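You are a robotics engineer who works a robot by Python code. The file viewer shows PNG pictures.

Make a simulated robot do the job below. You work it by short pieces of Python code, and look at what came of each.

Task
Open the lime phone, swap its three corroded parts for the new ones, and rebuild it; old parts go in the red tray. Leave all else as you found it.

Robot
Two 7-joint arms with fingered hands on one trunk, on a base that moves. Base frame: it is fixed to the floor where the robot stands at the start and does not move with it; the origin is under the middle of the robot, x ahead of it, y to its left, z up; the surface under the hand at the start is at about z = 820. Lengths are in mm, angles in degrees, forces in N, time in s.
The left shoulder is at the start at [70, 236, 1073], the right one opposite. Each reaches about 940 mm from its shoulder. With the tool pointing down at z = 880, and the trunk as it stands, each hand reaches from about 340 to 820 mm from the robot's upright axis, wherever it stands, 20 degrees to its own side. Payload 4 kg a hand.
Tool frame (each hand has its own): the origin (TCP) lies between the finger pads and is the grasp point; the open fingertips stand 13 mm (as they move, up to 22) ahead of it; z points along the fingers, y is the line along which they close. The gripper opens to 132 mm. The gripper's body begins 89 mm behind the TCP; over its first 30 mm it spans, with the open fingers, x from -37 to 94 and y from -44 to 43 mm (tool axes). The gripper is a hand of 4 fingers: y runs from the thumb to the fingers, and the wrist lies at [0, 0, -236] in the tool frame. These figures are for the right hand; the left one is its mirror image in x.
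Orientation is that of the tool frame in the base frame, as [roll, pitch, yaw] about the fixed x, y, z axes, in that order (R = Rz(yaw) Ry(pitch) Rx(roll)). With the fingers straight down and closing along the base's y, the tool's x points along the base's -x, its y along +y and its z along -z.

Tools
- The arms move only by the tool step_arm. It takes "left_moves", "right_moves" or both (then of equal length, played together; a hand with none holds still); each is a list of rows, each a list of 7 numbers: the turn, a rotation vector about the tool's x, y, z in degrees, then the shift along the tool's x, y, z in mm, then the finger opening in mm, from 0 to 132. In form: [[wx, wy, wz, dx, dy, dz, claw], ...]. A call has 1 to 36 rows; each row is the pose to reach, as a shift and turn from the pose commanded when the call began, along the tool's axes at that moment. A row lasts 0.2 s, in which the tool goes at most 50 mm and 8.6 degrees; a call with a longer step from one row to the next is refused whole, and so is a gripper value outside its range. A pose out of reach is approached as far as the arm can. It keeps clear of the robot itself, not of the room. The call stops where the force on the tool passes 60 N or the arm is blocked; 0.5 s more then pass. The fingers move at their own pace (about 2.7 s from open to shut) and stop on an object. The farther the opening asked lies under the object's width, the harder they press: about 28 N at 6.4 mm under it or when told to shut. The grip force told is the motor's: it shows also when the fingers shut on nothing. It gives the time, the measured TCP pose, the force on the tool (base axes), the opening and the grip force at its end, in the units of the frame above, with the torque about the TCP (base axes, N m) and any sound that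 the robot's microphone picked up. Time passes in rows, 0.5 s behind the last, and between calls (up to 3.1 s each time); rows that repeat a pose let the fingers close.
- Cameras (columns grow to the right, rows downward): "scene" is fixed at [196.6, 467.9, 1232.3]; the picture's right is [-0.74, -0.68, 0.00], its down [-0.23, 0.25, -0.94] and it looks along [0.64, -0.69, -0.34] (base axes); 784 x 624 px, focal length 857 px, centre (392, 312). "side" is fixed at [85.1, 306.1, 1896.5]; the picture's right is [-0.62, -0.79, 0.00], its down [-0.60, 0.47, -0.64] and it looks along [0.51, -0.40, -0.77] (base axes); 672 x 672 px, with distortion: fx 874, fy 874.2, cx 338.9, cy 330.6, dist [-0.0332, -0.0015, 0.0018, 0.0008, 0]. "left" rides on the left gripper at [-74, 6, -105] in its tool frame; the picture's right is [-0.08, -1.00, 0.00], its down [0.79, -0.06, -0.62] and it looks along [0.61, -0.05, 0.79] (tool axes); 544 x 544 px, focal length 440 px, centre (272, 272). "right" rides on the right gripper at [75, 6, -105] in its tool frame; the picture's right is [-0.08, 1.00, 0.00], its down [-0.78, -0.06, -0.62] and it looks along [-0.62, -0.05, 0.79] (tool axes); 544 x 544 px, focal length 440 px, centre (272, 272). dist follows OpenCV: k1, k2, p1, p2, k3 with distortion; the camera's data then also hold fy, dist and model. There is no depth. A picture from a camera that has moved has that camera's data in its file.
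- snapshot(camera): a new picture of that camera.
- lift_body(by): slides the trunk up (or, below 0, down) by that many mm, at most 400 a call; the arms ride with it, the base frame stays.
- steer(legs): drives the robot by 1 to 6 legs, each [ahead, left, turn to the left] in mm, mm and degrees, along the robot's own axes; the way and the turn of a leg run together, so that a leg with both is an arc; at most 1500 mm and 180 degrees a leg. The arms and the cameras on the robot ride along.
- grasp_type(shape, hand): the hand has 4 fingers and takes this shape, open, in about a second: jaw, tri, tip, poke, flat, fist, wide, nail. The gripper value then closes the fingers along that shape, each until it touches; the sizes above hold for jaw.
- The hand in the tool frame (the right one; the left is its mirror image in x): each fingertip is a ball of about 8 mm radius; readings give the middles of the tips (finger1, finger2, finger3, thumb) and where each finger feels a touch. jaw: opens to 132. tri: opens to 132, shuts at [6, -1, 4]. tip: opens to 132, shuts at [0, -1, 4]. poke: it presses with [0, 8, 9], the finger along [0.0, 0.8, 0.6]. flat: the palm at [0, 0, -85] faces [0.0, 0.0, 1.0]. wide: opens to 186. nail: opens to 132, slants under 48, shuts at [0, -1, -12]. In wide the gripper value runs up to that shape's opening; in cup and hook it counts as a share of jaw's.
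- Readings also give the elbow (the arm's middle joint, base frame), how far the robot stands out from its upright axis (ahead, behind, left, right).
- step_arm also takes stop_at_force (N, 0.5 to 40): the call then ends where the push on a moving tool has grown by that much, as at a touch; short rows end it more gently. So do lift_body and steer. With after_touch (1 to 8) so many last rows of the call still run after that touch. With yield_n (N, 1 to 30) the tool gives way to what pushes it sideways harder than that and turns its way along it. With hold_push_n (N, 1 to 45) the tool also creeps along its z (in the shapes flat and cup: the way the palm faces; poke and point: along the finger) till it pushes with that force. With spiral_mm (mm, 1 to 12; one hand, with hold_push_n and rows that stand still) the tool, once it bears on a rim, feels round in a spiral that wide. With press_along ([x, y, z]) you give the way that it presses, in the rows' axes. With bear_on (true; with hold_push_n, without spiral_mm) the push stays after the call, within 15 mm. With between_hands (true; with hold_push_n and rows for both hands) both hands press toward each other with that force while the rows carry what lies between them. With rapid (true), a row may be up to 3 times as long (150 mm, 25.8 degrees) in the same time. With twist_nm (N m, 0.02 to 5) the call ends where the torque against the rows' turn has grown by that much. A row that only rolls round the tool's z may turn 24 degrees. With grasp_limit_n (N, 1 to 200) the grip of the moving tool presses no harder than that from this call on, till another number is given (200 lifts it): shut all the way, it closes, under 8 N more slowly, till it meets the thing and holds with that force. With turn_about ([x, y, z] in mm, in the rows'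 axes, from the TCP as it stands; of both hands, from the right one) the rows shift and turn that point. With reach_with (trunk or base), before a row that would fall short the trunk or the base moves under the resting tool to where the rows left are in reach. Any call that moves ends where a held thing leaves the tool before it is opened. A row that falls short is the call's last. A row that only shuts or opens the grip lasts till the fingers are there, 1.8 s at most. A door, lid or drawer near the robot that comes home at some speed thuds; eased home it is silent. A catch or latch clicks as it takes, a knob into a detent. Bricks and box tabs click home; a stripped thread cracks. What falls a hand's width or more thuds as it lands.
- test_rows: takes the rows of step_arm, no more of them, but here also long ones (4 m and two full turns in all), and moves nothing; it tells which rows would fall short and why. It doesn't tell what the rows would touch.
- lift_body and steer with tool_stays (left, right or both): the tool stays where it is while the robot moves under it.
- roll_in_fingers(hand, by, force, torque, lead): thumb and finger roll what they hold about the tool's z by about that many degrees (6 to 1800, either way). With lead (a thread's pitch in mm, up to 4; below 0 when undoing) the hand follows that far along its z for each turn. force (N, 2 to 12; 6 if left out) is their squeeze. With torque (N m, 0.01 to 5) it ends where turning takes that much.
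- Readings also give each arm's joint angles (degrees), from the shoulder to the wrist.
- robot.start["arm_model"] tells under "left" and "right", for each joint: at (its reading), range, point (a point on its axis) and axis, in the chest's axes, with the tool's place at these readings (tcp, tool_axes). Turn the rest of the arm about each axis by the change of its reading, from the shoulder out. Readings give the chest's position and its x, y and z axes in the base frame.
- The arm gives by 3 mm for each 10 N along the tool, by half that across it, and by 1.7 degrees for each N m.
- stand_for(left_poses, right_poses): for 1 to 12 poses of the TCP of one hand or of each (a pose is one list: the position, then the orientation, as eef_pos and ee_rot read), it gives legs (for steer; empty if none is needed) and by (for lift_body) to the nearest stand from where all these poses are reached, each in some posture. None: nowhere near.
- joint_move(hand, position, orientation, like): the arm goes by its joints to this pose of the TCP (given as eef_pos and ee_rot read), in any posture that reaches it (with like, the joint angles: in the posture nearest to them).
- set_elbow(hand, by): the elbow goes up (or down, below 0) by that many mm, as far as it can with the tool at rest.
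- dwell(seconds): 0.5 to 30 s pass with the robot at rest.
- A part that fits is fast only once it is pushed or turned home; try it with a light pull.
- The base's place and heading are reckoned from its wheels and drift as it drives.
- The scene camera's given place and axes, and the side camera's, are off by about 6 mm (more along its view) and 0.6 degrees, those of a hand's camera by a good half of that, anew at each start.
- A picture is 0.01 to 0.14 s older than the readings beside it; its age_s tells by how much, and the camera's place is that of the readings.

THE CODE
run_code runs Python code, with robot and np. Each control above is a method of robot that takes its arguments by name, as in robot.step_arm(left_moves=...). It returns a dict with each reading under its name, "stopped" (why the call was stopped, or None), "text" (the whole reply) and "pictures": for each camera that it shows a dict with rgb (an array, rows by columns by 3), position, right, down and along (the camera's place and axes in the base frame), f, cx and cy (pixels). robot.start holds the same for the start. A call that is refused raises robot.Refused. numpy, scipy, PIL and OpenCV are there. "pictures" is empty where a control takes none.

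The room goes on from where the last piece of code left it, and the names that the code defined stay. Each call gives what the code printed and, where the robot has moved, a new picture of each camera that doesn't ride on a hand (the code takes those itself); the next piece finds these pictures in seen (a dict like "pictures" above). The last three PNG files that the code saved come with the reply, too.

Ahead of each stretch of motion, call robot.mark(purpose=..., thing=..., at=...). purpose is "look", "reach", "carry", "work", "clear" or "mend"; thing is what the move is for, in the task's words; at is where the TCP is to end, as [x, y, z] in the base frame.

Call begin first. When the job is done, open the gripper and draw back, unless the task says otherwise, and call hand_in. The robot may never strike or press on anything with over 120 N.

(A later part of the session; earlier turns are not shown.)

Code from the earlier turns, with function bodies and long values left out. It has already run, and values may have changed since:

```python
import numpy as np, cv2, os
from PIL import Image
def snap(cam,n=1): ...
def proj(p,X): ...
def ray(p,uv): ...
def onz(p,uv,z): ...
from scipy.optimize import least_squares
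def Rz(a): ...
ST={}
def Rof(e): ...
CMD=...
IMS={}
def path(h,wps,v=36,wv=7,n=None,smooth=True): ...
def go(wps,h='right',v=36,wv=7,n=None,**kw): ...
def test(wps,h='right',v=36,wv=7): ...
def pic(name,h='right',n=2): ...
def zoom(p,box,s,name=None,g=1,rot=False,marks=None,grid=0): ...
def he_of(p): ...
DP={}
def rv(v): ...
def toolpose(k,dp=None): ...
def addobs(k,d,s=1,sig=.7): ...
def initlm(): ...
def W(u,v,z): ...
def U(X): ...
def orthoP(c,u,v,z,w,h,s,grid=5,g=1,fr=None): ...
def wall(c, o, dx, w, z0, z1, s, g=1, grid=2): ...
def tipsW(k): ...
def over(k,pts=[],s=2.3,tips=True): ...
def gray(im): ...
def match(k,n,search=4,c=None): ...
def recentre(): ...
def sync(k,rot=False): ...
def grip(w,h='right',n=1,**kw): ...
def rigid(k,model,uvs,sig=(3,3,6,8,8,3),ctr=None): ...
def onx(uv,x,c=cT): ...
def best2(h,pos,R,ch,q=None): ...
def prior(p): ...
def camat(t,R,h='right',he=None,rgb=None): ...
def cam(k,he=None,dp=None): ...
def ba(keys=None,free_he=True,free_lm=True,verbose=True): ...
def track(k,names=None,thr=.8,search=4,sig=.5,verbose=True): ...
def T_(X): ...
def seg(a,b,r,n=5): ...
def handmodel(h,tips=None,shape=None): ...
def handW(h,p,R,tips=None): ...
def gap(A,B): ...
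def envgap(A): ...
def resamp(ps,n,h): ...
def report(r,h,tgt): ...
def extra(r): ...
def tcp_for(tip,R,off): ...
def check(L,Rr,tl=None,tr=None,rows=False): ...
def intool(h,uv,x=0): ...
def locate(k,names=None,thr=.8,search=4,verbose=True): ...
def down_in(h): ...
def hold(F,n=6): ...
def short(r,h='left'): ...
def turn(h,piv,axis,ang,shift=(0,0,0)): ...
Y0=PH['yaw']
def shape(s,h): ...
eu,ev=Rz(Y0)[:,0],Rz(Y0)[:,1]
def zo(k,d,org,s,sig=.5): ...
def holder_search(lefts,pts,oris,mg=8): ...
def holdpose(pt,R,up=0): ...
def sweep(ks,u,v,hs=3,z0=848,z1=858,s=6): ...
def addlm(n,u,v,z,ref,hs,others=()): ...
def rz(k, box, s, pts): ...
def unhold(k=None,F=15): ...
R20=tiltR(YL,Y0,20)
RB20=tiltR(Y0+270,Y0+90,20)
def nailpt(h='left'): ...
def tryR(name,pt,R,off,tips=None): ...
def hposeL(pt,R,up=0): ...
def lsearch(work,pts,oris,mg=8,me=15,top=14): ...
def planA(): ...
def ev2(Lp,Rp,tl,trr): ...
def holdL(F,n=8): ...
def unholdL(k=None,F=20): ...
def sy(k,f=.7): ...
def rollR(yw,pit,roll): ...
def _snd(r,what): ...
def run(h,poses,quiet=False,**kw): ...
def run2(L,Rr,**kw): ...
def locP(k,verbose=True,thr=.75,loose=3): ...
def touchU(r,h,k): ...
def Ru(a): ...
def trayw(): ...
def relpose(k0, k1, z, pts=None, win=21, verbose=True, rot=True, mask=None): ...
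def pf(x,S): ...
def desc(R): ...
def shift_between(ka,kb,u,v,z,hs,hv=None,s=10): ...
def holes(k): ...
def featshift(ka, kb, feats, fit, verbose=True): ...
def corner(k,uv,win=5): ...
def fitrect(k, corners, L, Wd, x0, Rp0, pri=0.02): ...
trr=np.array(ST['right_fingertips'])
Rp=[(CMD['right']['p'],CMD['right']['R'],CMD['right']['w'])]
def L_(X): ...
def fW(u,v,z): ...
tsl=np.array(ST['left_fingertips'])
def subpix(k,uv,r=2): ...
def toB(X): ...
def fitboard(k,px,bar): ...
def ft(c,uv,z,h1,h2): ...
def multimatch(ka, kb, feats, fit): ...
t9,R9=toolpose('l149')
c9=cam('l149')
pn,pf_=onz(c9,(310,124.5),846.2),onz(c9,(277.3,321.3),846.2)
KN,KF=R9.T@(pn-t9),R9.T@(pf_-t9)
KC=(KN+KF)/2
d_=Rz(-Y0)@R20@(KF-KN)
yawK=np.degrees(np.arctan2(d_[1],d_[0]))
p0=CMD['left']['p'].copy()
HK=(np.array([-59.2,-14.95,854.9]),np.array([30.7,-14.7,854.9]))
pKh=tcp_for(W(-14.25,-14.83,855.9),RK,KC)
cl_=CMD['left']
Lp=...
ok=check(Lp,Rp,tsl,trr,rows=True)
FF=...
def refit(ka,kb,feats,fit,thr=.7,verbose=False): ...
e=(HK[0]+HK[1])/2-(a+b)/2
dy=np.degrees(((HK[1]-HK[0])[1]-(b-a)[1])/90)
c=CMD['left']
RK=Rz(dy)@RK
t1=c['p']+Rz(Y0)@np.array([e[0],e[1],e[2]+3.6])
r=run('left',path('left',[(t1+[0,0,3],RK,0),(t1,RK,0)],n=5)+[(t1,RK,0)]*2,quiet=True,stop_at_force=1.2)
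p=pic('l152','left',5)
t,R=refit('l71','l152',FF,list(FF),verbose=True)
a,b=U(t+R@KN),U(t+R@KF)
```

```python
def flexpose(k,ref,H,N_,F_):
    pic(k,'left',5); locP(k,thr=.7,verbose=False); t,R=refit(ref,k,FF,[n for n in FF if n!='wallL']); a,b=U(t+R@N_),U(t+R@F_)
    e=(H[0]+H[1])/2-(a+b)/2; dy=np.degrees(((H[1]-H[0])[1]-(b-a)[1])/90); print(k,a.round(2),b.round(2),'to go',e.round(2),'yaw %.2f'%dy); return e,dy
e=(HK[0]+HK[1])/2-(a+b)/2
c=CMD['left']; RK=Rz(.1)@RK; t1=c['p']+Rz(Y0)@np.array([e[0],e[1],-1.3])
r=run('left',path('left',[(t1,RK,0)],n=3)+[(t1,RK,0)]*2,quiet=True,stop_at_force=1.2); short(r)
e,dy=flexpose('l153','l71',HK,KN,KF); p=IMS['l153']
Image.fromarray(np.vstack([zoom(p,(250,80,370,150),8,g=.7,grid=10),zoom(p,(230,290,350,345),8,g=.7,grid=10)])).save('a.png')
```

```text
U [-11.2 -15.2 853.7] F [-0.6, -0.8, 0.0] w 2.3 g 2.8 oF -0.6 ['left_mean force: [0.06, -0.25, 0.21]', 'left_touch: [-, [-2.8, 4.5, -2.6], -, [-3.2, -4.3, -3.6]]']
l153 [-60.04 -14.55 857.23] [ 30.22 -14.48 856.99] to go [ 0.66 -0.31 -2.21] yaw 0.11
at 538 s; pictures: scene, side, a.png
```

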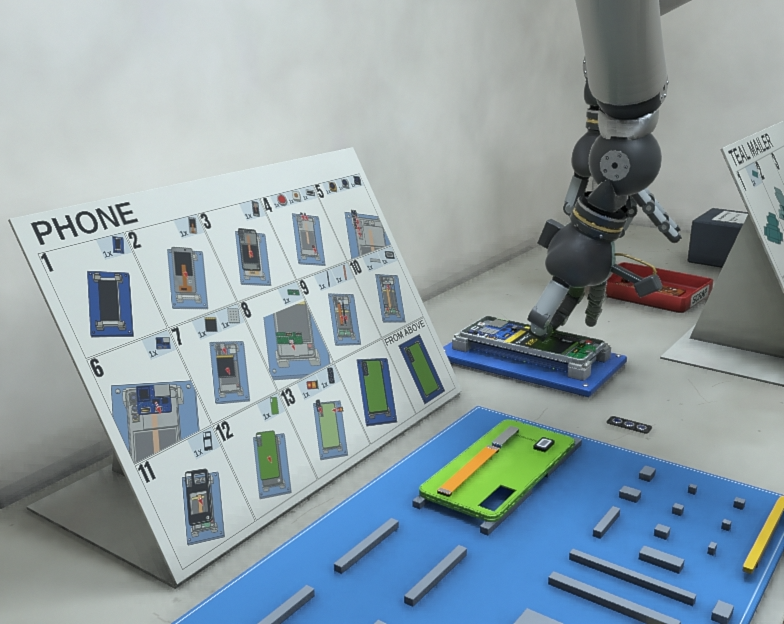

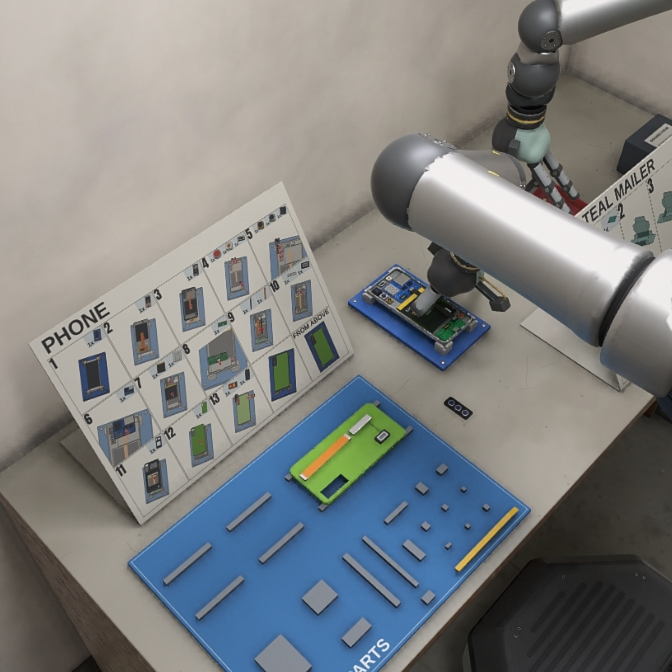

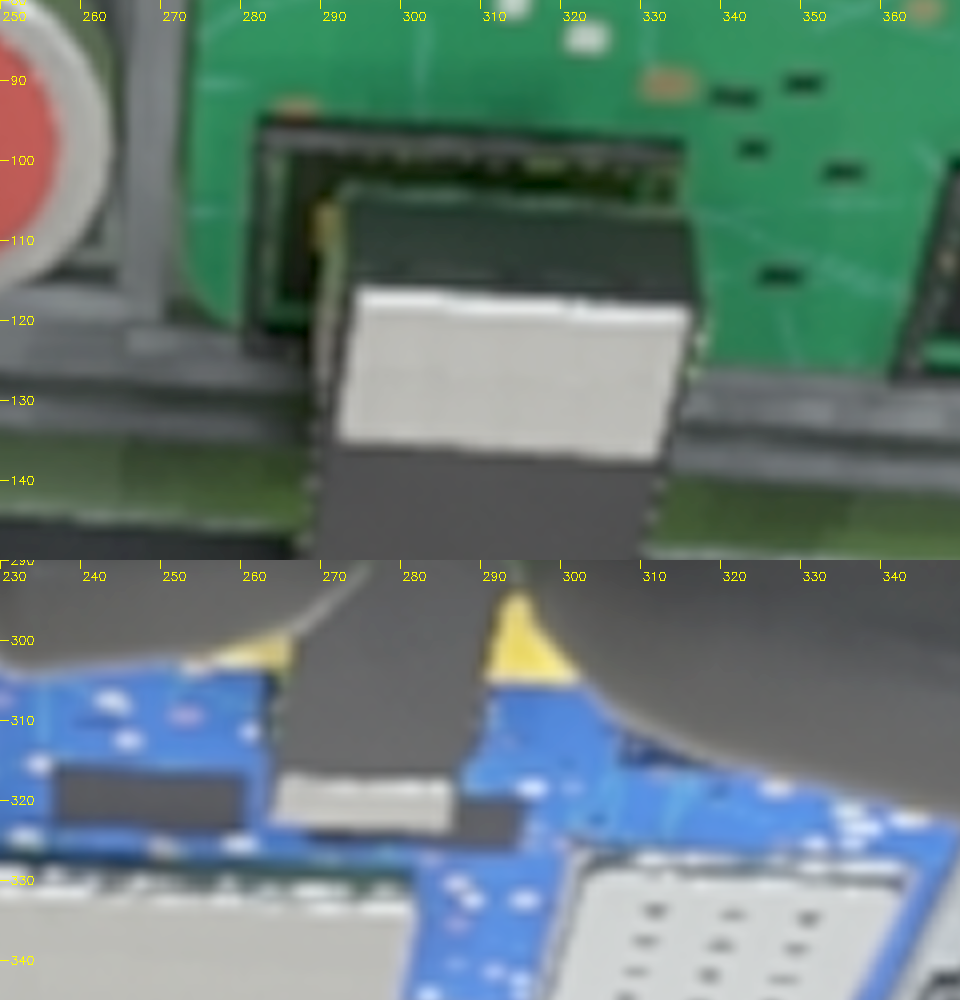

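```python
def plate(k,uv,hw,hh):
    g=IMS[k]['rgb'].astype(np.float32).min(2); x,y=int(round(uv[0])),int(round(uv[1])); w=g[y-hh:y+hh+1,x-hw:x+hw+1]
    s=8; w=cv2.resize(w,None,fx=s,fy=s,interpolation=cv2.INTER_CUBIC); ctr=np.median(w[w.shape[0]//2-8:w.shape[0]//2+8,w.shape[1]//2-24:w.shape[1]//2+24]); lo=np.percentile(w,15)
    m_=(w>(ctr+lo)/2).astype(np.uint8); m_=cv2.morphologyEx(m_,cv2.MORPH_OPEN,np.ones((13,13),np.uint8)); n,lab=cv2.connectedComponents(m_); ys,xs=np.nonzero(lab==lab[w.shape[0]//2,w.shape[1]//2])
    return np.array([x-hw+(xs.mean()+.5)/s-.5,y-hh+(ys.mean()+.5)/s-.5])
cT_=camat(np.zeros(3),np.eye(3),'left')
def flexin(pn,pf,Lf,C0):
    dn,df=ray(cT_,pn),ray(cT_,pf); o=cT_['position']; up=R20.T@[0,0,1.]
    s=least_squares(lambda x:[np.linalg.norm(dn*x[0]-df*x[1])-Lf,((o+(dn*x[0]+df*x[1])/2)-C0)@up],[95,165]); return o+dn*s.x[0],o+df*s.x[1]
for k,a_,b_ in (('l149',(310,124.5),(277.3,321.3)),('l152',(310,124.5),(277,321.5)),('l153',(314,127),(275.7,320.2))):
    pn=plate(k,a_,27,15); pf=plate(k,b_,15,6) if k!='l152' else np.array(b_); N_,F_=flexin(pn,pf,90.1,KC); t,R=toolpose(k); print(k,pn.round(1),pf.round(1),N_.round(2),F_.round(2),U(t+R@N_).round(2),U(t+R@F_).round(2))
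Image.fromarray(np.hstack([zoom(IMS[k],(245,225,335,325),5.5,g=.5,grid=10) for k in ('l152','l153')])).save('a.png')
```

```text
l149 [310.  124.3] [276.7 321.2] [-44.93  -0.55 -19.04] [39.82 -1.02 11.56] [-106.73  257.36  846.13] [-107.33  347.46  846.27]
l152 [309.8 123.8] [277.  321.5] [-44.99  -0.51 -18.95] [39.83 -1.13 11.45] [-57.47 -16.35 858.79] [ 32.63 -16.34 858.88]
l153 [313.4 126.1] [275.  319.9] [-44.79  -1.22 -19.52] [39.61 -0.37 12.01] [-60.06 -13.88 857.66] [ 30.03 -15.36 856.56]
at 538 s; pictures: a.png
```

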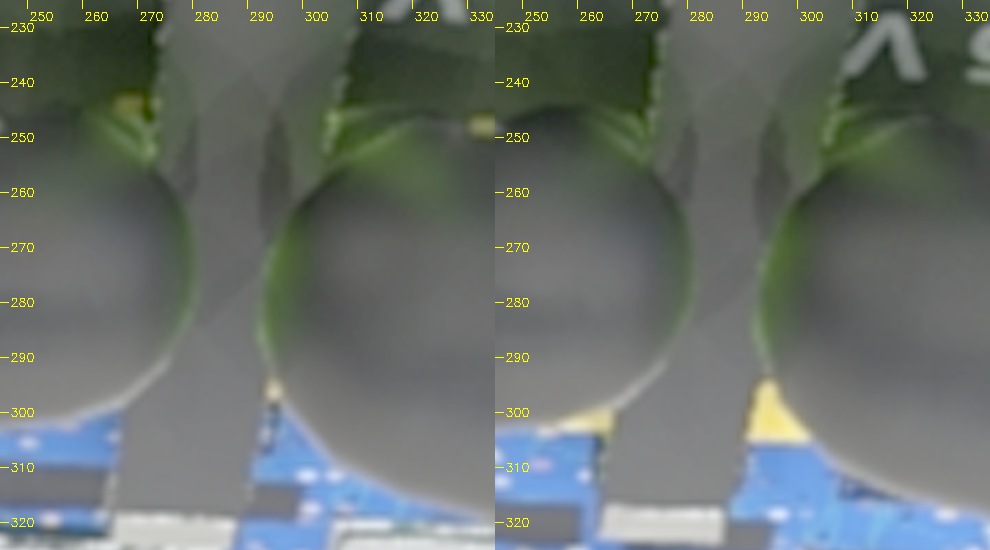

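```python
def flexpose2(k,ref,H,Lf,C0,pn0,pf0,hw=27,hw2=15):
    pic(k,'left',5); locP(k,thr=.7,verbose=False); t,R=refit(ref,k,FF,[n for n in FF if n!='wallL'])
    pn=plate(k,pn0,hw,15); pf=plate(k,pf0,hw2,6); N_,F_=flexin(pn,pf,Lf,C0); a,b=U(t+R@N_),U(t+R@F_)
    e=(H[0]+H[1])/2-(a+b)/2; dy=np.degrees(((H[1]-H[0])[1]-(b-a)[1])/90); print(k,pn.round(1),pf.round(1),a.round(2),b.round(2),'to go',e.round(2),'yaw %.2f'%dy,'tool',U(t).round(2)); return e,dy
c=CMD['left']; RK=Rz(.4)@RK; t1=c['p']+Rz(Y0)@np.array([.7,-.15,0])
r=run('left',[(t1,RK,0)]*4,quiet=True); short(r)
e,dy=flexpose2('l154','l71',HK,90.1,KC,(312,126),(276,320.5)); p=IMS['l154']
Image.fromarray(np.vstack([zoom(p,(250,80,370,150),8,g=.7,grid=10),zoom(p,(230,290,350,345),8,g=.7,grid=10)])).save('a.png')
```

```text
U [-10.7 -15.  854. ] F [0.5, 0.0, -0.1] w 2.3 g 2.7 oF 0.1 ['left_mean force: [0.27, -0.35, -0.34]', 'left_touch: [-, [-3.3, 3.9, -3.2], -, [-1.5, -5.1, -3.0]]']
l154 [314.7 125.8] [274.6 320.1] [-59.47 -13.82 857.89] [ 30.61 -14.98 856.91] to go [ 0.18 -0.42 -2.5 ] yaw 0.89 tool [-10.71 -15.24 854.74]
at 539 s; pictures: scene, side, a.png
```

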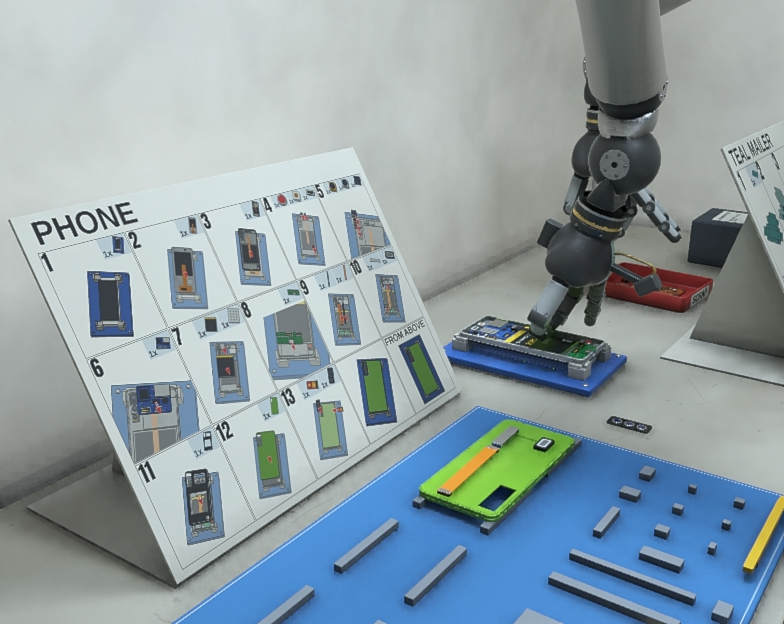

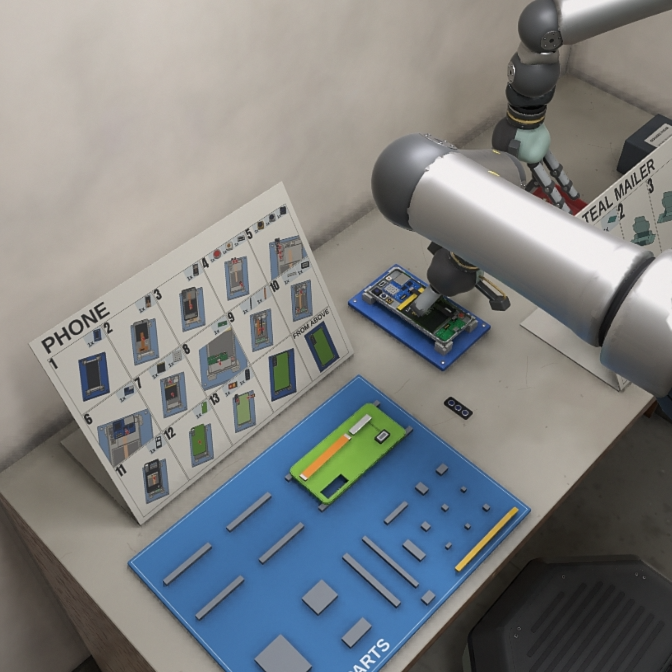

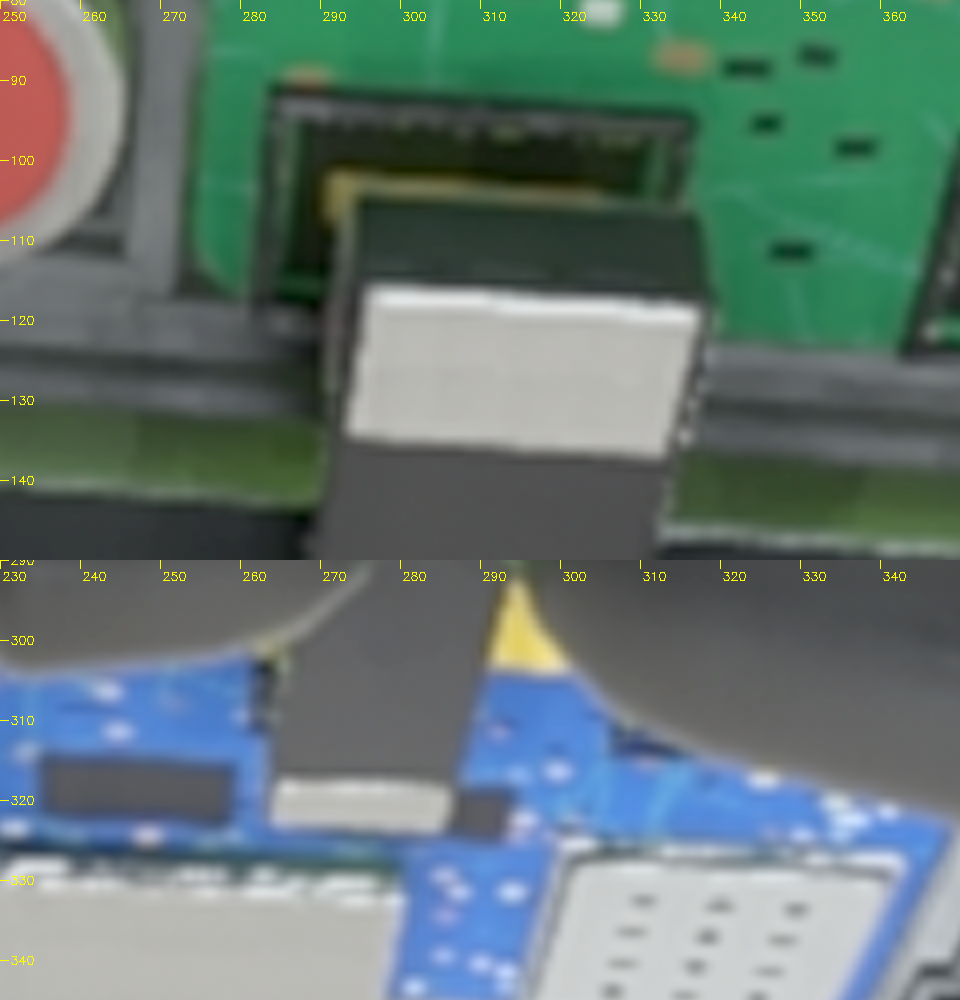

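```python
def platew(k,uv,hw=27,hh=15):
    g=IMS[k]['rgb'].astype(np.float32).min(2); x,y=int(round(uv[0])),int(round(uv[1])); out=[]
    for yy in range(y-3,y+4):
        row=g[yy,x-hw-3:x+hw+4]; hi=np.median(row[hw-5:hw+10]); 
        i=np.argmin(row[:hw]); j=hw+8+np.argmin(row[hw+8:]); 
        tl=(hi+row[i])/2; tr_=(hi+row[j])/2
        a=np.nonzero(row[i:]>tl)[0][0]+i; b=j-np.nonzero(row[:j+1][::-1]>tr_)[0][0]
        out.append((b+(row[b]-tr_)/(row[b]-row[b+1]))-(a-(row[a]-tl)/(row[a]-row[a-1])))
    return np.median(out)
for k in ('l71','l72','l73','l74','l75','l76','l77','l78'):
    c=cam(k); q=proj(c,W(*HK[0]+[0,0,0])); 
    if k in('l77','l78','l76','l75'): q=pn_
    pn_=plate(k,q,27,15); wpx=platew(k,pn_); X=onz(c,pn_,854.9); dep=(X-c['position'])@c['along']; print(k,pn_.round(1),'w px %.1f'%wpx,'mm at 854.9 %.2f'%(wpx*dep/440),U(X).round(1),U(toolpose(k)[0]).round(1))
for k,q in (('l80',(309,113)),('l149',(310,124.3)),('l151',(310,124)),('l152',(309.8,123.8)),('l153',(313.4,126.1)),('l154',(314.7,125.8))):
    pn_=plate(k,q,27,15); print(k,pn_.round(1),'w px %.1f'%platew(k,pn_))
Image.fromarray(np.hstack([zoom(IMS[k],(270,70,350,150),6,g=.6,grid=10) for k in ('l74','l154')])).save('a.png')
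sc_=snap('scene',6)[0]; zoom(sc_,(490,300,610,380),8,'b.png',g=.7,grid=10)
```

```text
l71 [330.3  86.9] w px 40.5 mm at 854.9 8.30 [-59.5 -15.1 854.9] [ -8.3 -19.3 861.3]
l72 [306.   98.1] w px 43.1 mm at 854.9 8.26 [-59.4 -15.1 854.9] [ -6.2 -13.8 854.3]
l73 [311.3 112.8] w px 43.0 mm at 854.9 8.27 [-59.4 -15.  854.9] [ -7.8 -15.  852.3]
l74 [314.3 115.7] w px 42.8 mm at 854.9 8.29 [-59.5 -15.1 854.9] [ -8.5 -15.9 852.3]
l75 [314.6 113.6] w px 42.3 mm at 854.9 8.27 [-59.4 -15.1 854.9] [ -8.7 -15.8 853.4]
l76 [313.7 114.4] w px 42.3 mm at 854.9 8.30 [-59.4 -15.1 854.9] [ -8.9 -15.7 853.7]
l77 [309.4 113.7] w px 41.9 mm at 854.9 8.49 [-57.3 -15.2 854.9] [ -8.6 -15.3 855.8]
l78 [313.7 113.6] w px 42.1 mm at 854.9 9.20 [-52.1 -13.9 854.9] [ -7.9 -15.7 861.6]
l80 [309.1 113.2] w px 41.8
l149 [310.  124.3] w px 41.4
l151 [309.7 123.8] w px 41.9
l152 [309.8 123.8] w px 41.6
l153 [313.4 126.1] w px 41.5
l154 [314.7 125.8] w px 41.5
at 539 s; pictures: a.png, b.png
```

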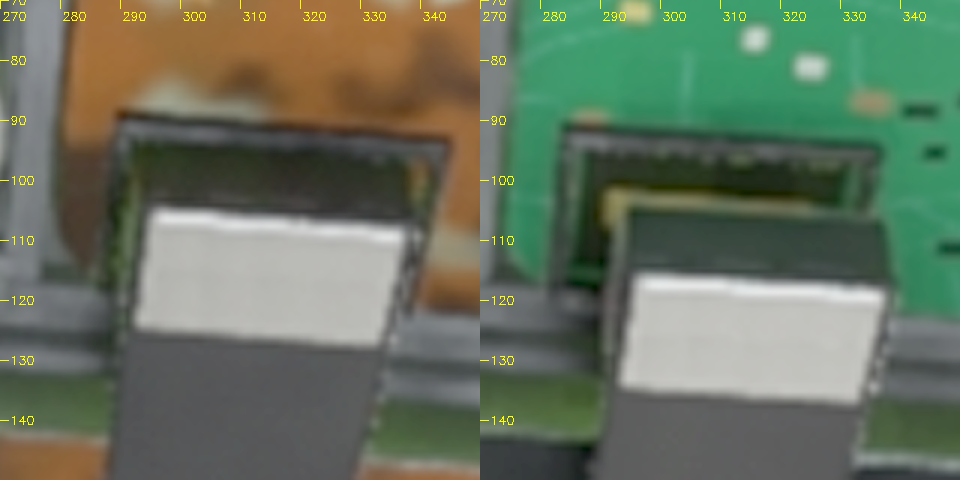

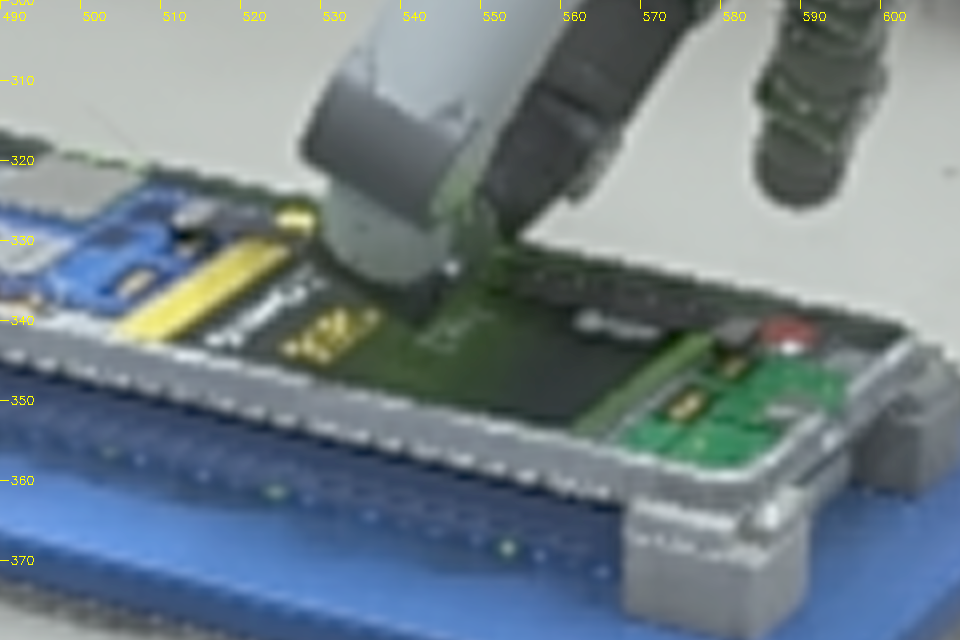

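```python
def ends(k,pn,pf,zn,Lf=90.1):
    c=cam(k); A=onz(c,pn,zn); d=ray(c,pf); o=c['position']
    s=least_squares(lambda x:[np.linalg.norm(o+d*x[0]-A)-Lf],[165]); return U(A),U(o+d*s.x[0])
for k in ('l71','l72','l74'):
    c=cam(k); pn=plate(k,proj(c,W(*HK[0])),27,15); pf=plate(k,proj(c,W(*HK[1])),15,6); print(k,U(onz(c,pn,854.9)).round(2),U(onz(c,pf,854.9)).round(2),pf.round(1))
for zn in (855.7,856.1,856.6,857.1): print(zn,*[x.round(2) for x in ends('l154',(314.7,125.8),(274.6,320.1),zn)])
Image.fromarray(np.hstack([zoom(IMS[k],(245,290,315,335),7,g=.6,grid=10) for k in ('l74','l154')])).save('a.png')
```

```text
l71 [-59.46 -15.08 854.9 ] [ 30.17 -14.83 854.9 ] [286.4 296.5]
l72 [-59.44 -15.06 854.9 ] [ 30.36 -14.71 854.9 ] [271.8 309.7]
l74 [-59.49 -15.09 854.9 ] [ 30.25 -14.83 854.9 ] [276.9 317.8]
855.7 [-57.7  -13.49 855.7 ] [ 32.39 -14.87 856.05]
856.1 [-58.02 -13.55 856.1 ] [ 32.07 -14.89 856.2 ]
856.6 [-58.43 -13.63 856.6 ] [ 31.66 -14.91 856.4 ]
857.1 [-58.84 -13.7  857.1 ] [ 31.25 -14.94 856.6 ]
at 539 s; pictures: a.png
```

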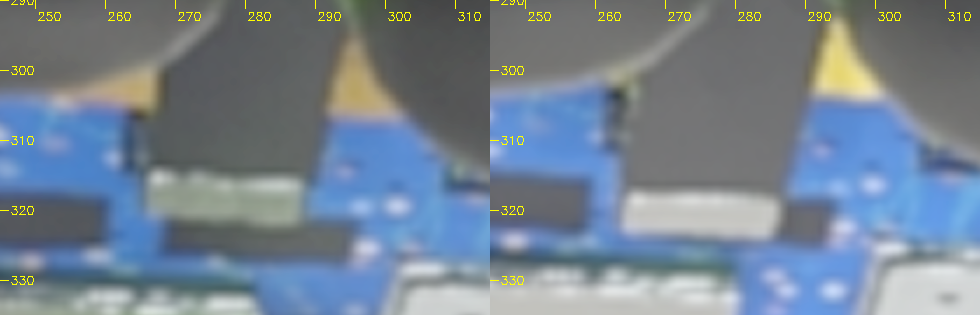

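```python
HK=(np.array([-59.46,-15.08,854.9]),np.array([30.26,-14.8,854.9]))
t,R=toolpose('l154'); a,b=ends('l154',(314.7,125.8),(274.6,320.1),856.1,89.75); KC2=R.T@(W(*(a+b)/2)-t); print(KC2,a,b)
c=CMD['left']; RK=Rz(.5)@RK; t1=c['p']+Rz(Y0)@np.array([-1.2,-.6,.9])
r=run('left',[(c['p']+[0,0,.9],c['R'],0),(t1,RK,0),(t1,RK,0),(t1,RK,0)],quiet=True); short(r)
e,dy=flexpose2('l155','l71',HK,89.75,KC2,(313,125),(276,320.5)); p=IMS['l155']; print(platew('l155',plate('l155',(313,125),27,15)))
Image.fromarray(np.vstack([zoom(p,(250,80,370,150),8,g=.7,grid=10),zoom(p,(230,290,350,345),8,g=.7,grid=10)])).save('a.png')
```

```text
[-1.79 -1.01 -2.23] [-58.02 -13.55 856.1 ] [ 31.72 -14.91 856.38]
U [-11.3 -15.4 854. ] F [1.6, -0.1, 0.2] w 2.3 g 2.6 oF -0.7 ['left_mean force: [1.05, -0.35, 0.12]', 'left_touch: [-, [-3.6, 4.2, -2.9], -, [-3.0, -5.1, -3.3]]']
l155 [315.1 130.4] [274.4 317.3] [-59.13 -14.08 857.38] [ 30.6  -14.83 855.47] to go [-0.34 -0.48 -1.52] yaw 0.65 tool [-11.94 -15.44 854.94]
41.73032787442207
at 539 s; pictures: scene, side, a.png
```

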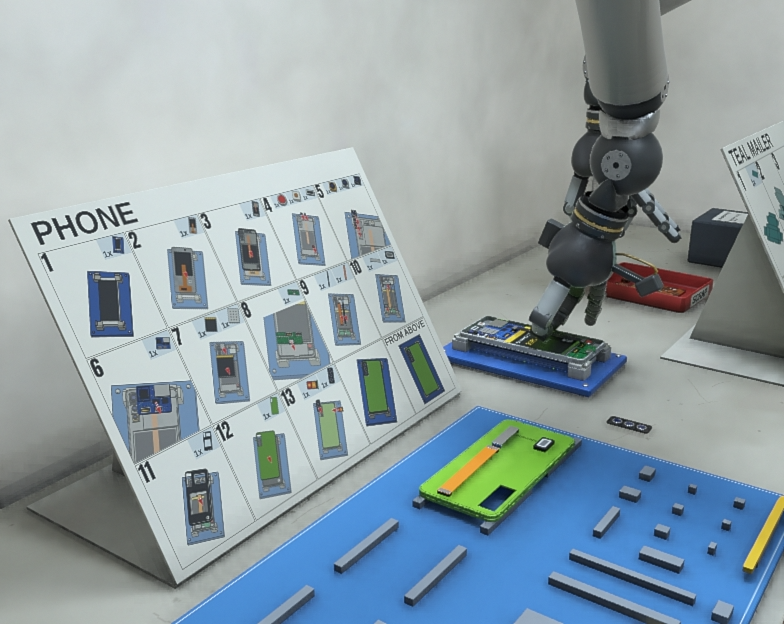

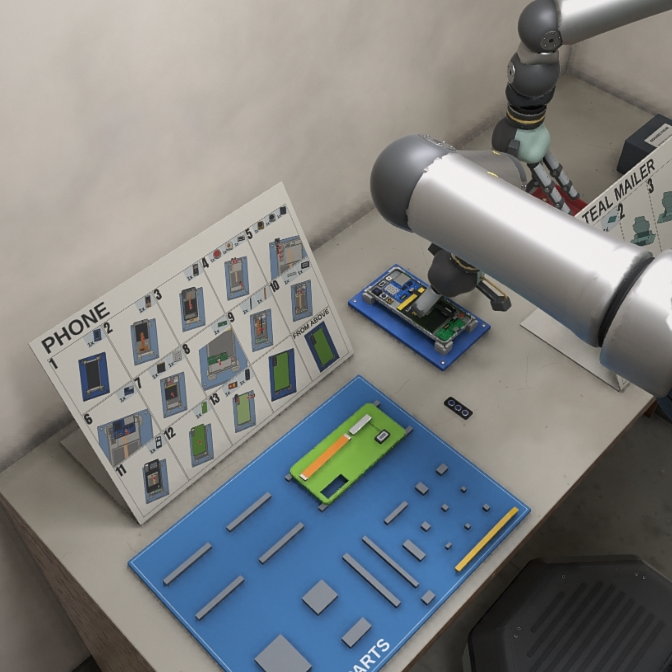

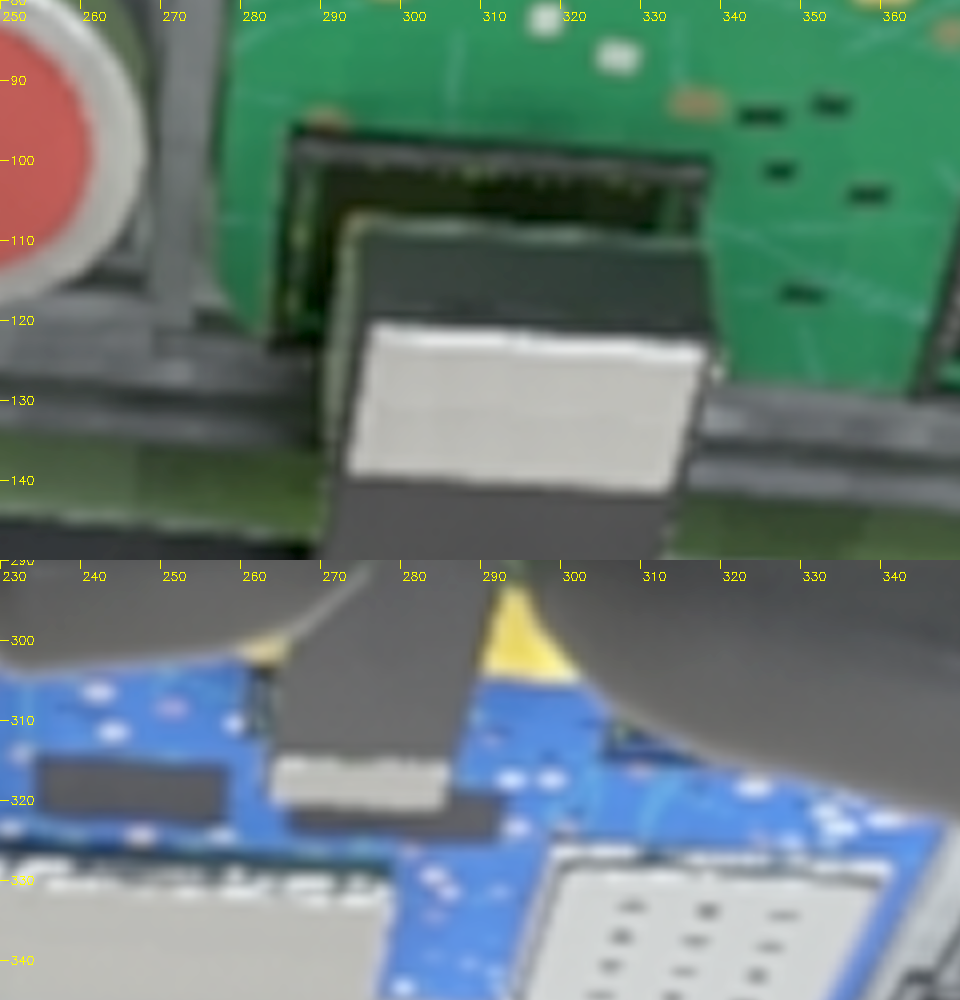

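```python
c=CMD['left']; RK=Rz(.6)@RK; t1=c['p']+Rz(Y0)@np.array([.2,-.55,-.5])
r=run('left',[(t1+[0,0,.4],RK,0),(t1,RK,0),(t1+[0,0,-.5],RK,0),(t1+[0,0,-.5],RK,0),(t1+[0,0,-.5],RK,0)],quiet=True); short(r)
e,dy=flexpose2('l156','l71',HK,89.75,KC2,(314,128),(275,318.5)); p=IMS['l156']; print(platew('l156',plate('l156',(313,127),27,15)))
Image.fromarray(np.vstack([zoom(p,(250,80,370,150),8,g=.7,grid=10),zoom(p,(230,290,350,345),8,g=.7,grid=10)])).save('a.png')
```

```text
U [-11.9 -17.6 852.7] F [0.4, 0.8, 0.5] w 2.0 g 2.6 oF -0.2 ['left_mean force: [1.16, 0.66, 0.02]', 'left_touch: [-, [-3.1, 3.4, -4.0], -, [-2.6, -6.1, -2.5]]']
l156 [322.1 127.9] [272.6 319.5] [-59.01 -14.55 855.42] [ 30.71 -16.59 855.17] to go [-0.45  0.63 -0.4 ] yaw 1.48 tool [-11.82 -16.93 853.81]
41.06178160011768
at 541 s; pictures: scene, side, a.png
```

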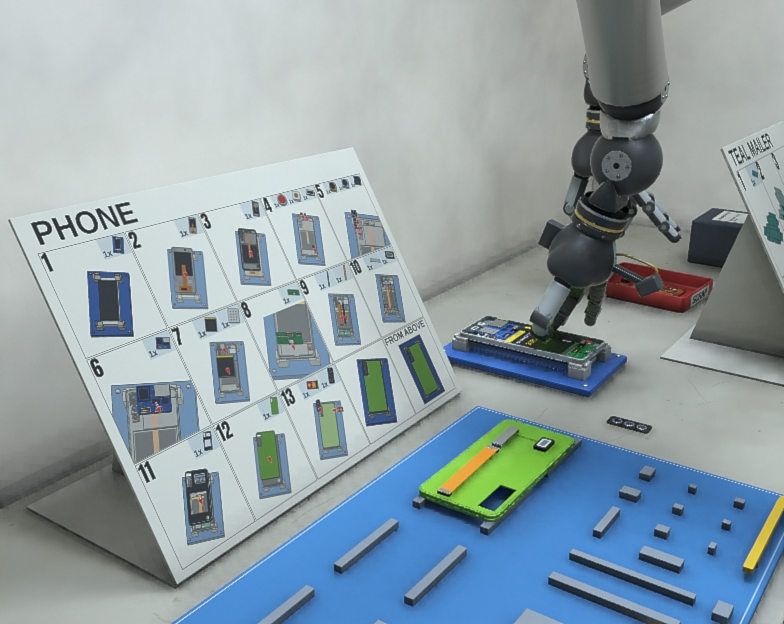

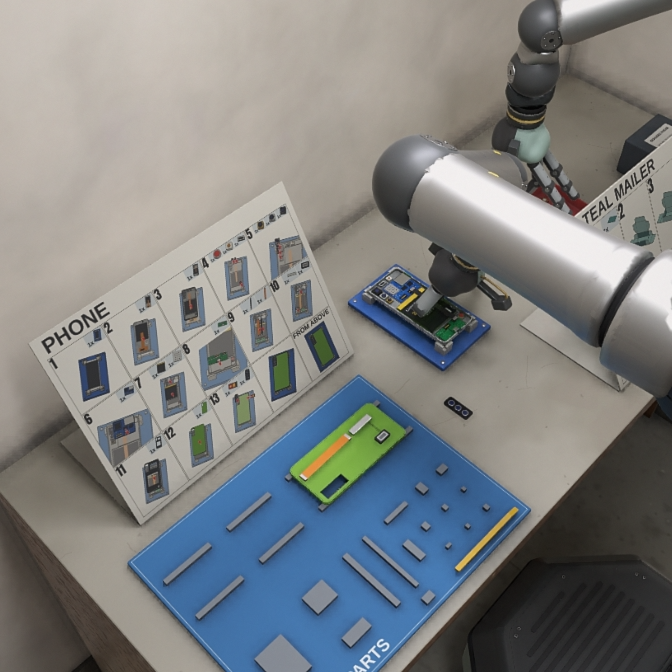

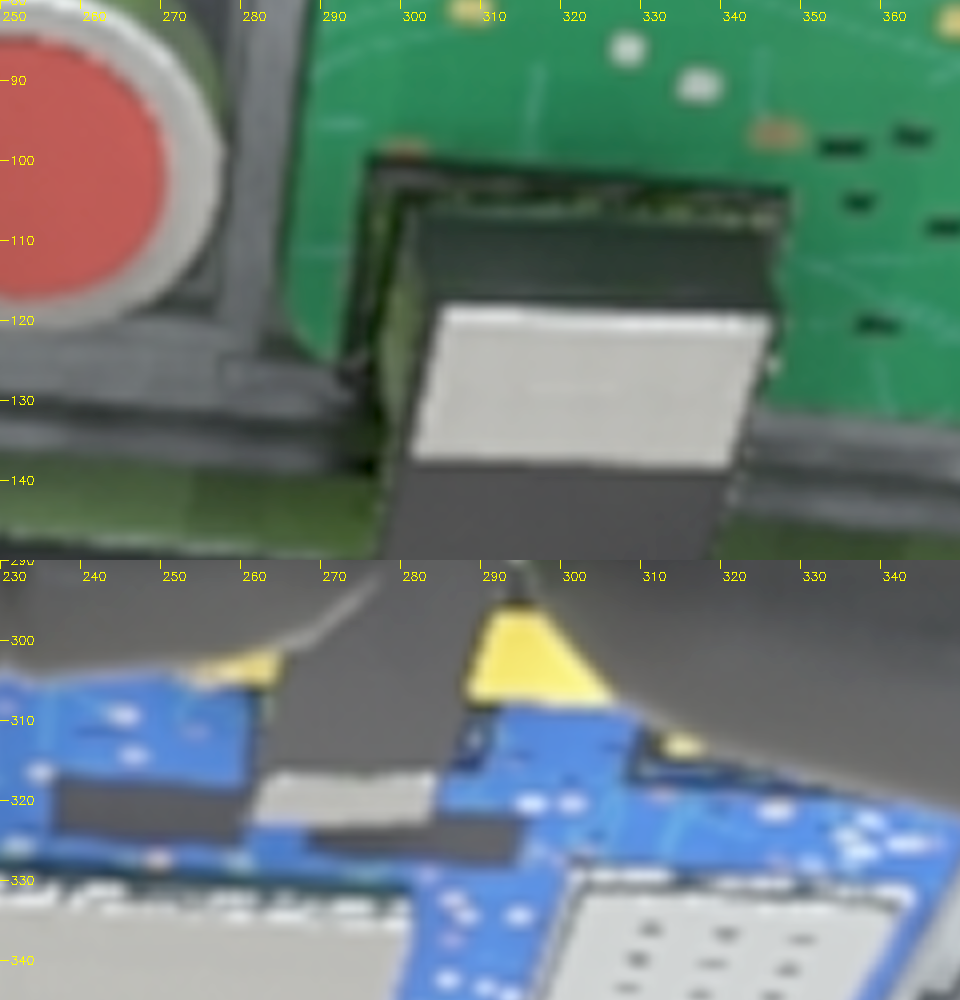

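```python
c=CMD['left']; RK=Rz(.5)@RK; p0=c['p'].copy(); d=Rz(Y0)@np.array([.1,.8,0])
r=run('left',[(p0+d*f,RK,0) for f in (.33,.66,1,1,1)],quiet=True); short(r)
e,dy=flexpose2('l157','l71',HK,89.75,KC2,(318,128),(274,319)); p=IMS['l157']; print(platew('l157',plate('l157',(318,127),27,15)))
Image.fromarray(np.vstack([zoom(p,(250,80,370,150),8,g=.7,grid=10),zoom(p,(230,290,350,345),8,g=.7,grid=10)])).save('a.png')
```

```text
U [-12.3 -16.9 853.1] F [1.2, 0.1, -0.4] w 2.5 g 2.9 oF 0.2 ['left_mean force: [1.58, -0.48, -0.23]', 'left_touch: [-, [-2.6, 3.6, -4.1], -, [-2.2, -4.7, -2.7]]']
l157 [322.9 127.8] [272.4 319.5] [-58.82 -14.02 855.29] [ 30.91 -15.54 855.2 ] to go [-0.65 -0.16 -0.34] yaw 1.14 tool [-11.59 -16.16 853.75]
41.19259259477258
at 542 s; pictures: scene, side, a.png
```

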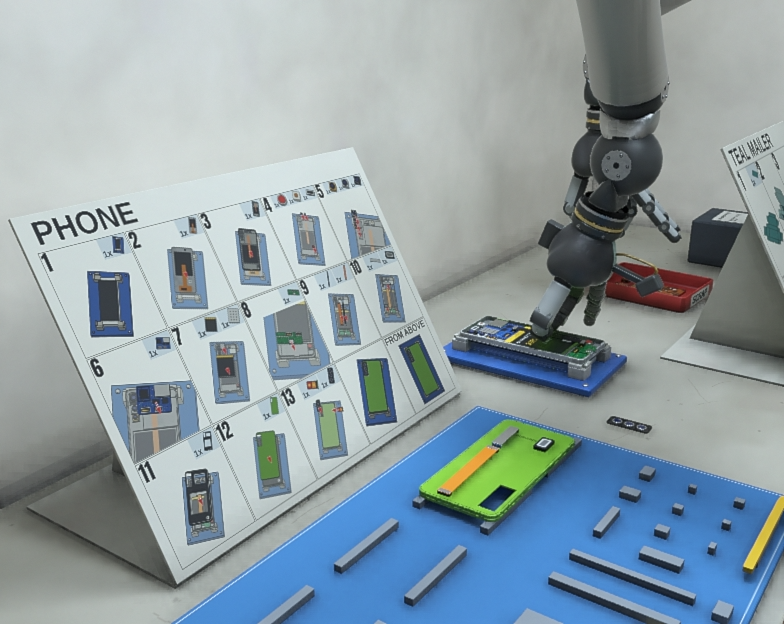

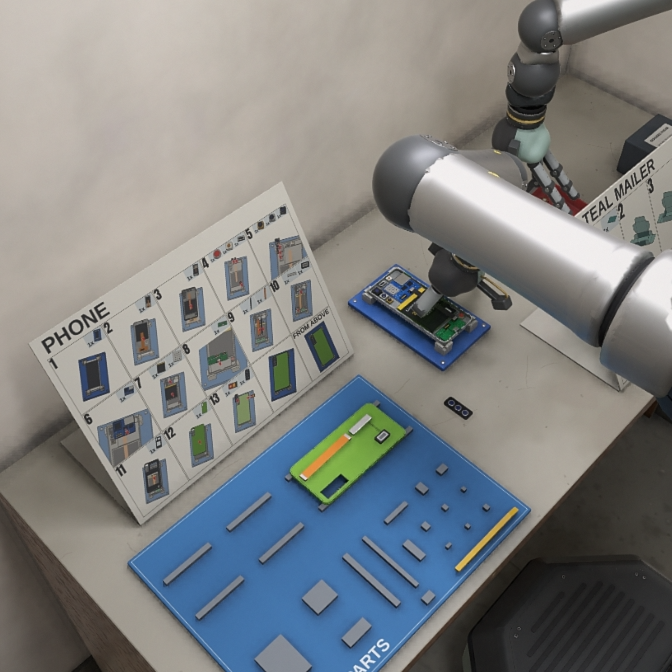

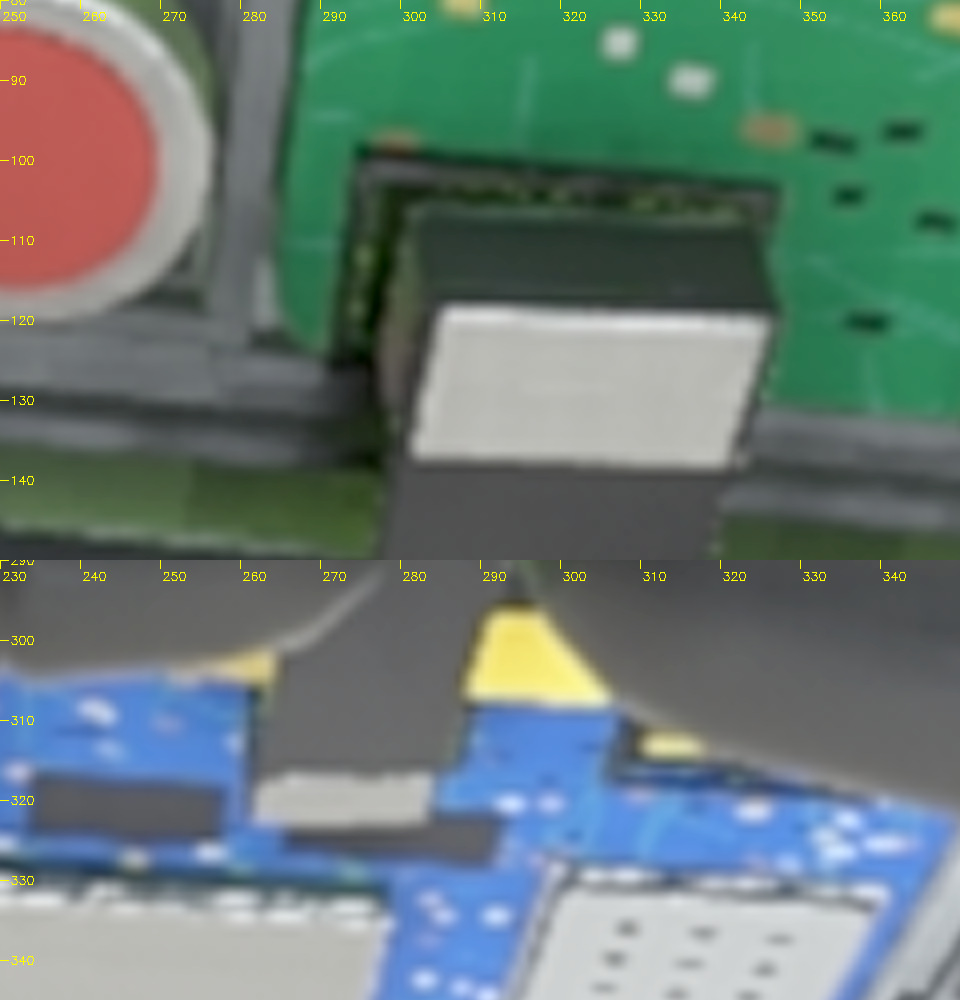

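```python
for k in ('l151','l152','l153','l154','l155','l156','l157'): print(k,IMS[k]['tips'][[1,3]].round(1).tolist(),U(IMS[k]['meas'][0]).round(1))
Image.fromarray(np.vstack([np.hstack([zoom(IMS[k],(240,225,340,310),5,g=.5,grid=10) for k in ks]) for ks in (('l152','l155'),('l156','l157'))])).save('a.png')
sc_=snap('scene',8)[0]; zoom(sc_,(500,300,600,365),10,'b.png',g=.6,grid=10)
print(ST['left_contact_force'],ST.get('left_torque'),[k for k in ST if 'left' in k])
```

```text
l151 [[0.5, 9.3, -10.3], [-0.5, -10.5, -11.9]] [-11.1 -15.1 862.7]
l152 [[0.5, 9.3, -10.3], [-0.5, -10.5, -11.9]] [-10.3 -17.2 855.7]
l153 [[0.5, 9.3, -10.3], [-0.5, -10.5, -11.9]] [-11.2 -15.2 853.7]
l154 [[0.5, 9.3, -10.3], [-0.5, -10.5, -11.9]] [-10.7 -15.  854. ]
l155 [[0.5, 9.3, -10.3], [-0.5, -10.5, -11.9]] [-11.3 -15.4 854. ]
l156 [[0.5, 9.3, -10.3], [0.2, -11.9, -11.9]] [-11.9 -17.6 852.7]
l157 [[0.5, 9.3, -10.3], [0.2, -11.9, -11.9]] [-12.3 -16.9 853.1]
[1.2, 0.1, -0.4] None ['left_eef_pos', 'left_ee_rot', 'left_contact_force', 'left_moment', 'left_width', 'left_gripper_force', 'left_shape', 'left_fingertips', 'left_joint angles', 'left_elbow', 'trunk travel left (down, up)', 'left_mean force', "left joints allow a turn about the tool's z of", 'left_touch', 'stopped in row 7 (left hand)', 'stopped in row 3 (left hand)', 'stopped in row 8 (left hand)', 'stopped in row 2 (left hand)', 'stopped in row 5 (left hand)', 'stopped in row 4 (left hand)', 'left_still pressing with', 'stopped in row 10 (left hand)', 'stopped in row 11 (left hand)', 'stopped in row 9 (left hand)']
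at 542 s; pictures: a.png, b.png
```

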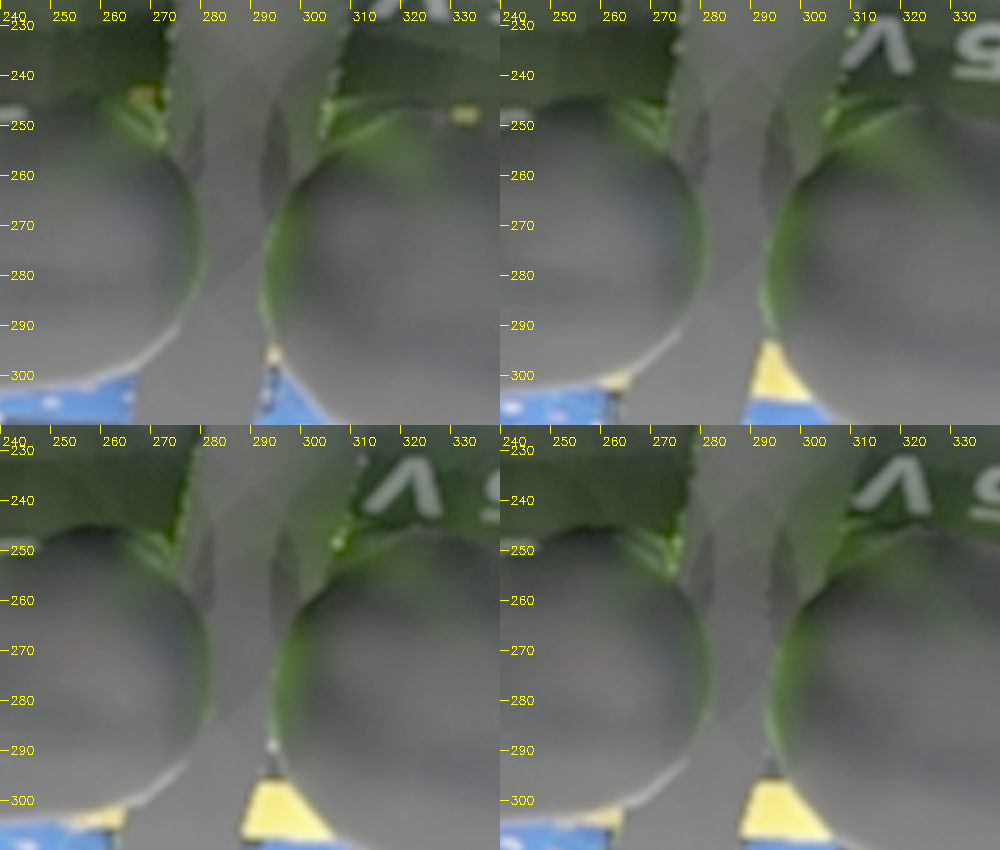

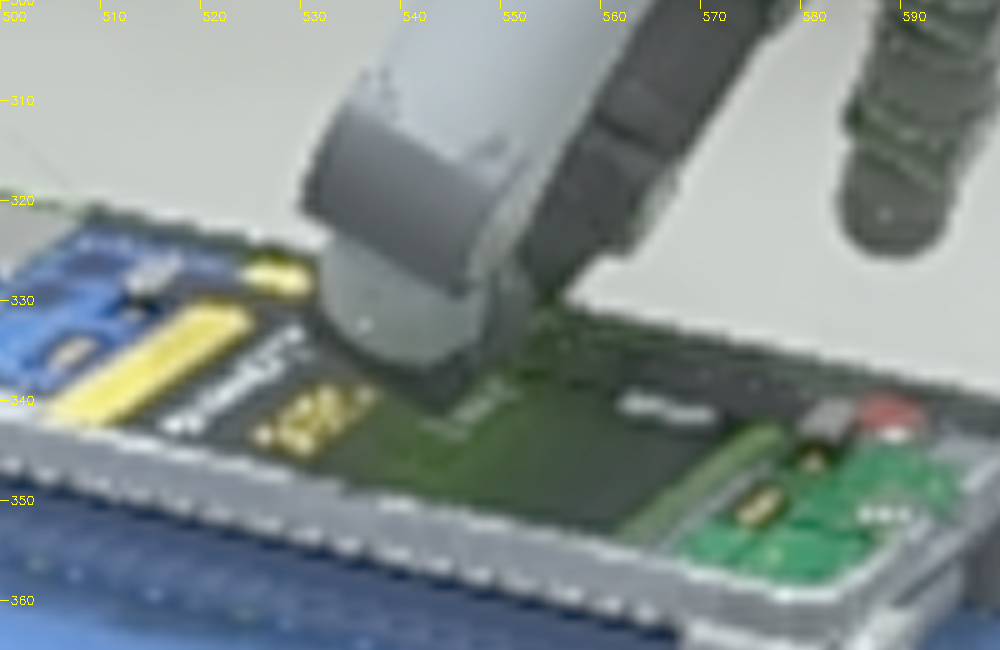

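```python
c=CMD['left']; RK=Rz(.4)@RK; p0=c['p'].copy(); d=Rz(Y0)@np.array([-.2,0,1.6])
r=run('left',[(p0+d*f,RK,0) for f in (.5,1,1,1,1)],quiet=True); short(r)
e,dy=flexpose2('l158','l71',HK,89.75,KC2,(318,126),(274,320)); p=IMS['l158']; print(platew('l158',plate('l158',(318,126),27,15)))
Image.fromarray(np.vstack([zoom(p,(250,80,370,150),8,g=.7,grid=10),zoom(p,(230,290,350,345),8,g=.7,grid=10)])).save('a.png')
```

```text
U [-13.1 -16.1 854.3] F [0.4, -0.5, -0.7] w 2.6 g 3.0 oF 0.3 ['left_mean force: [0.1, -0.15, -0.09]', 'left_touch: [-, [-1.4, 4.0, -4.5], -, [-2.4, -4.3, -3.0]]']
l158 [323.6 127.5] [272.1 319.6] [-59.38 -14.84 856.94] [ 30.37 -15.81 856.85] to go [-0.1   0.38 -2.  ] yaw 0.80 tool [-12.09 -16.7  855.4 ]
40.77905136346817
at 543 s; pictures: scene, side, a.png
```

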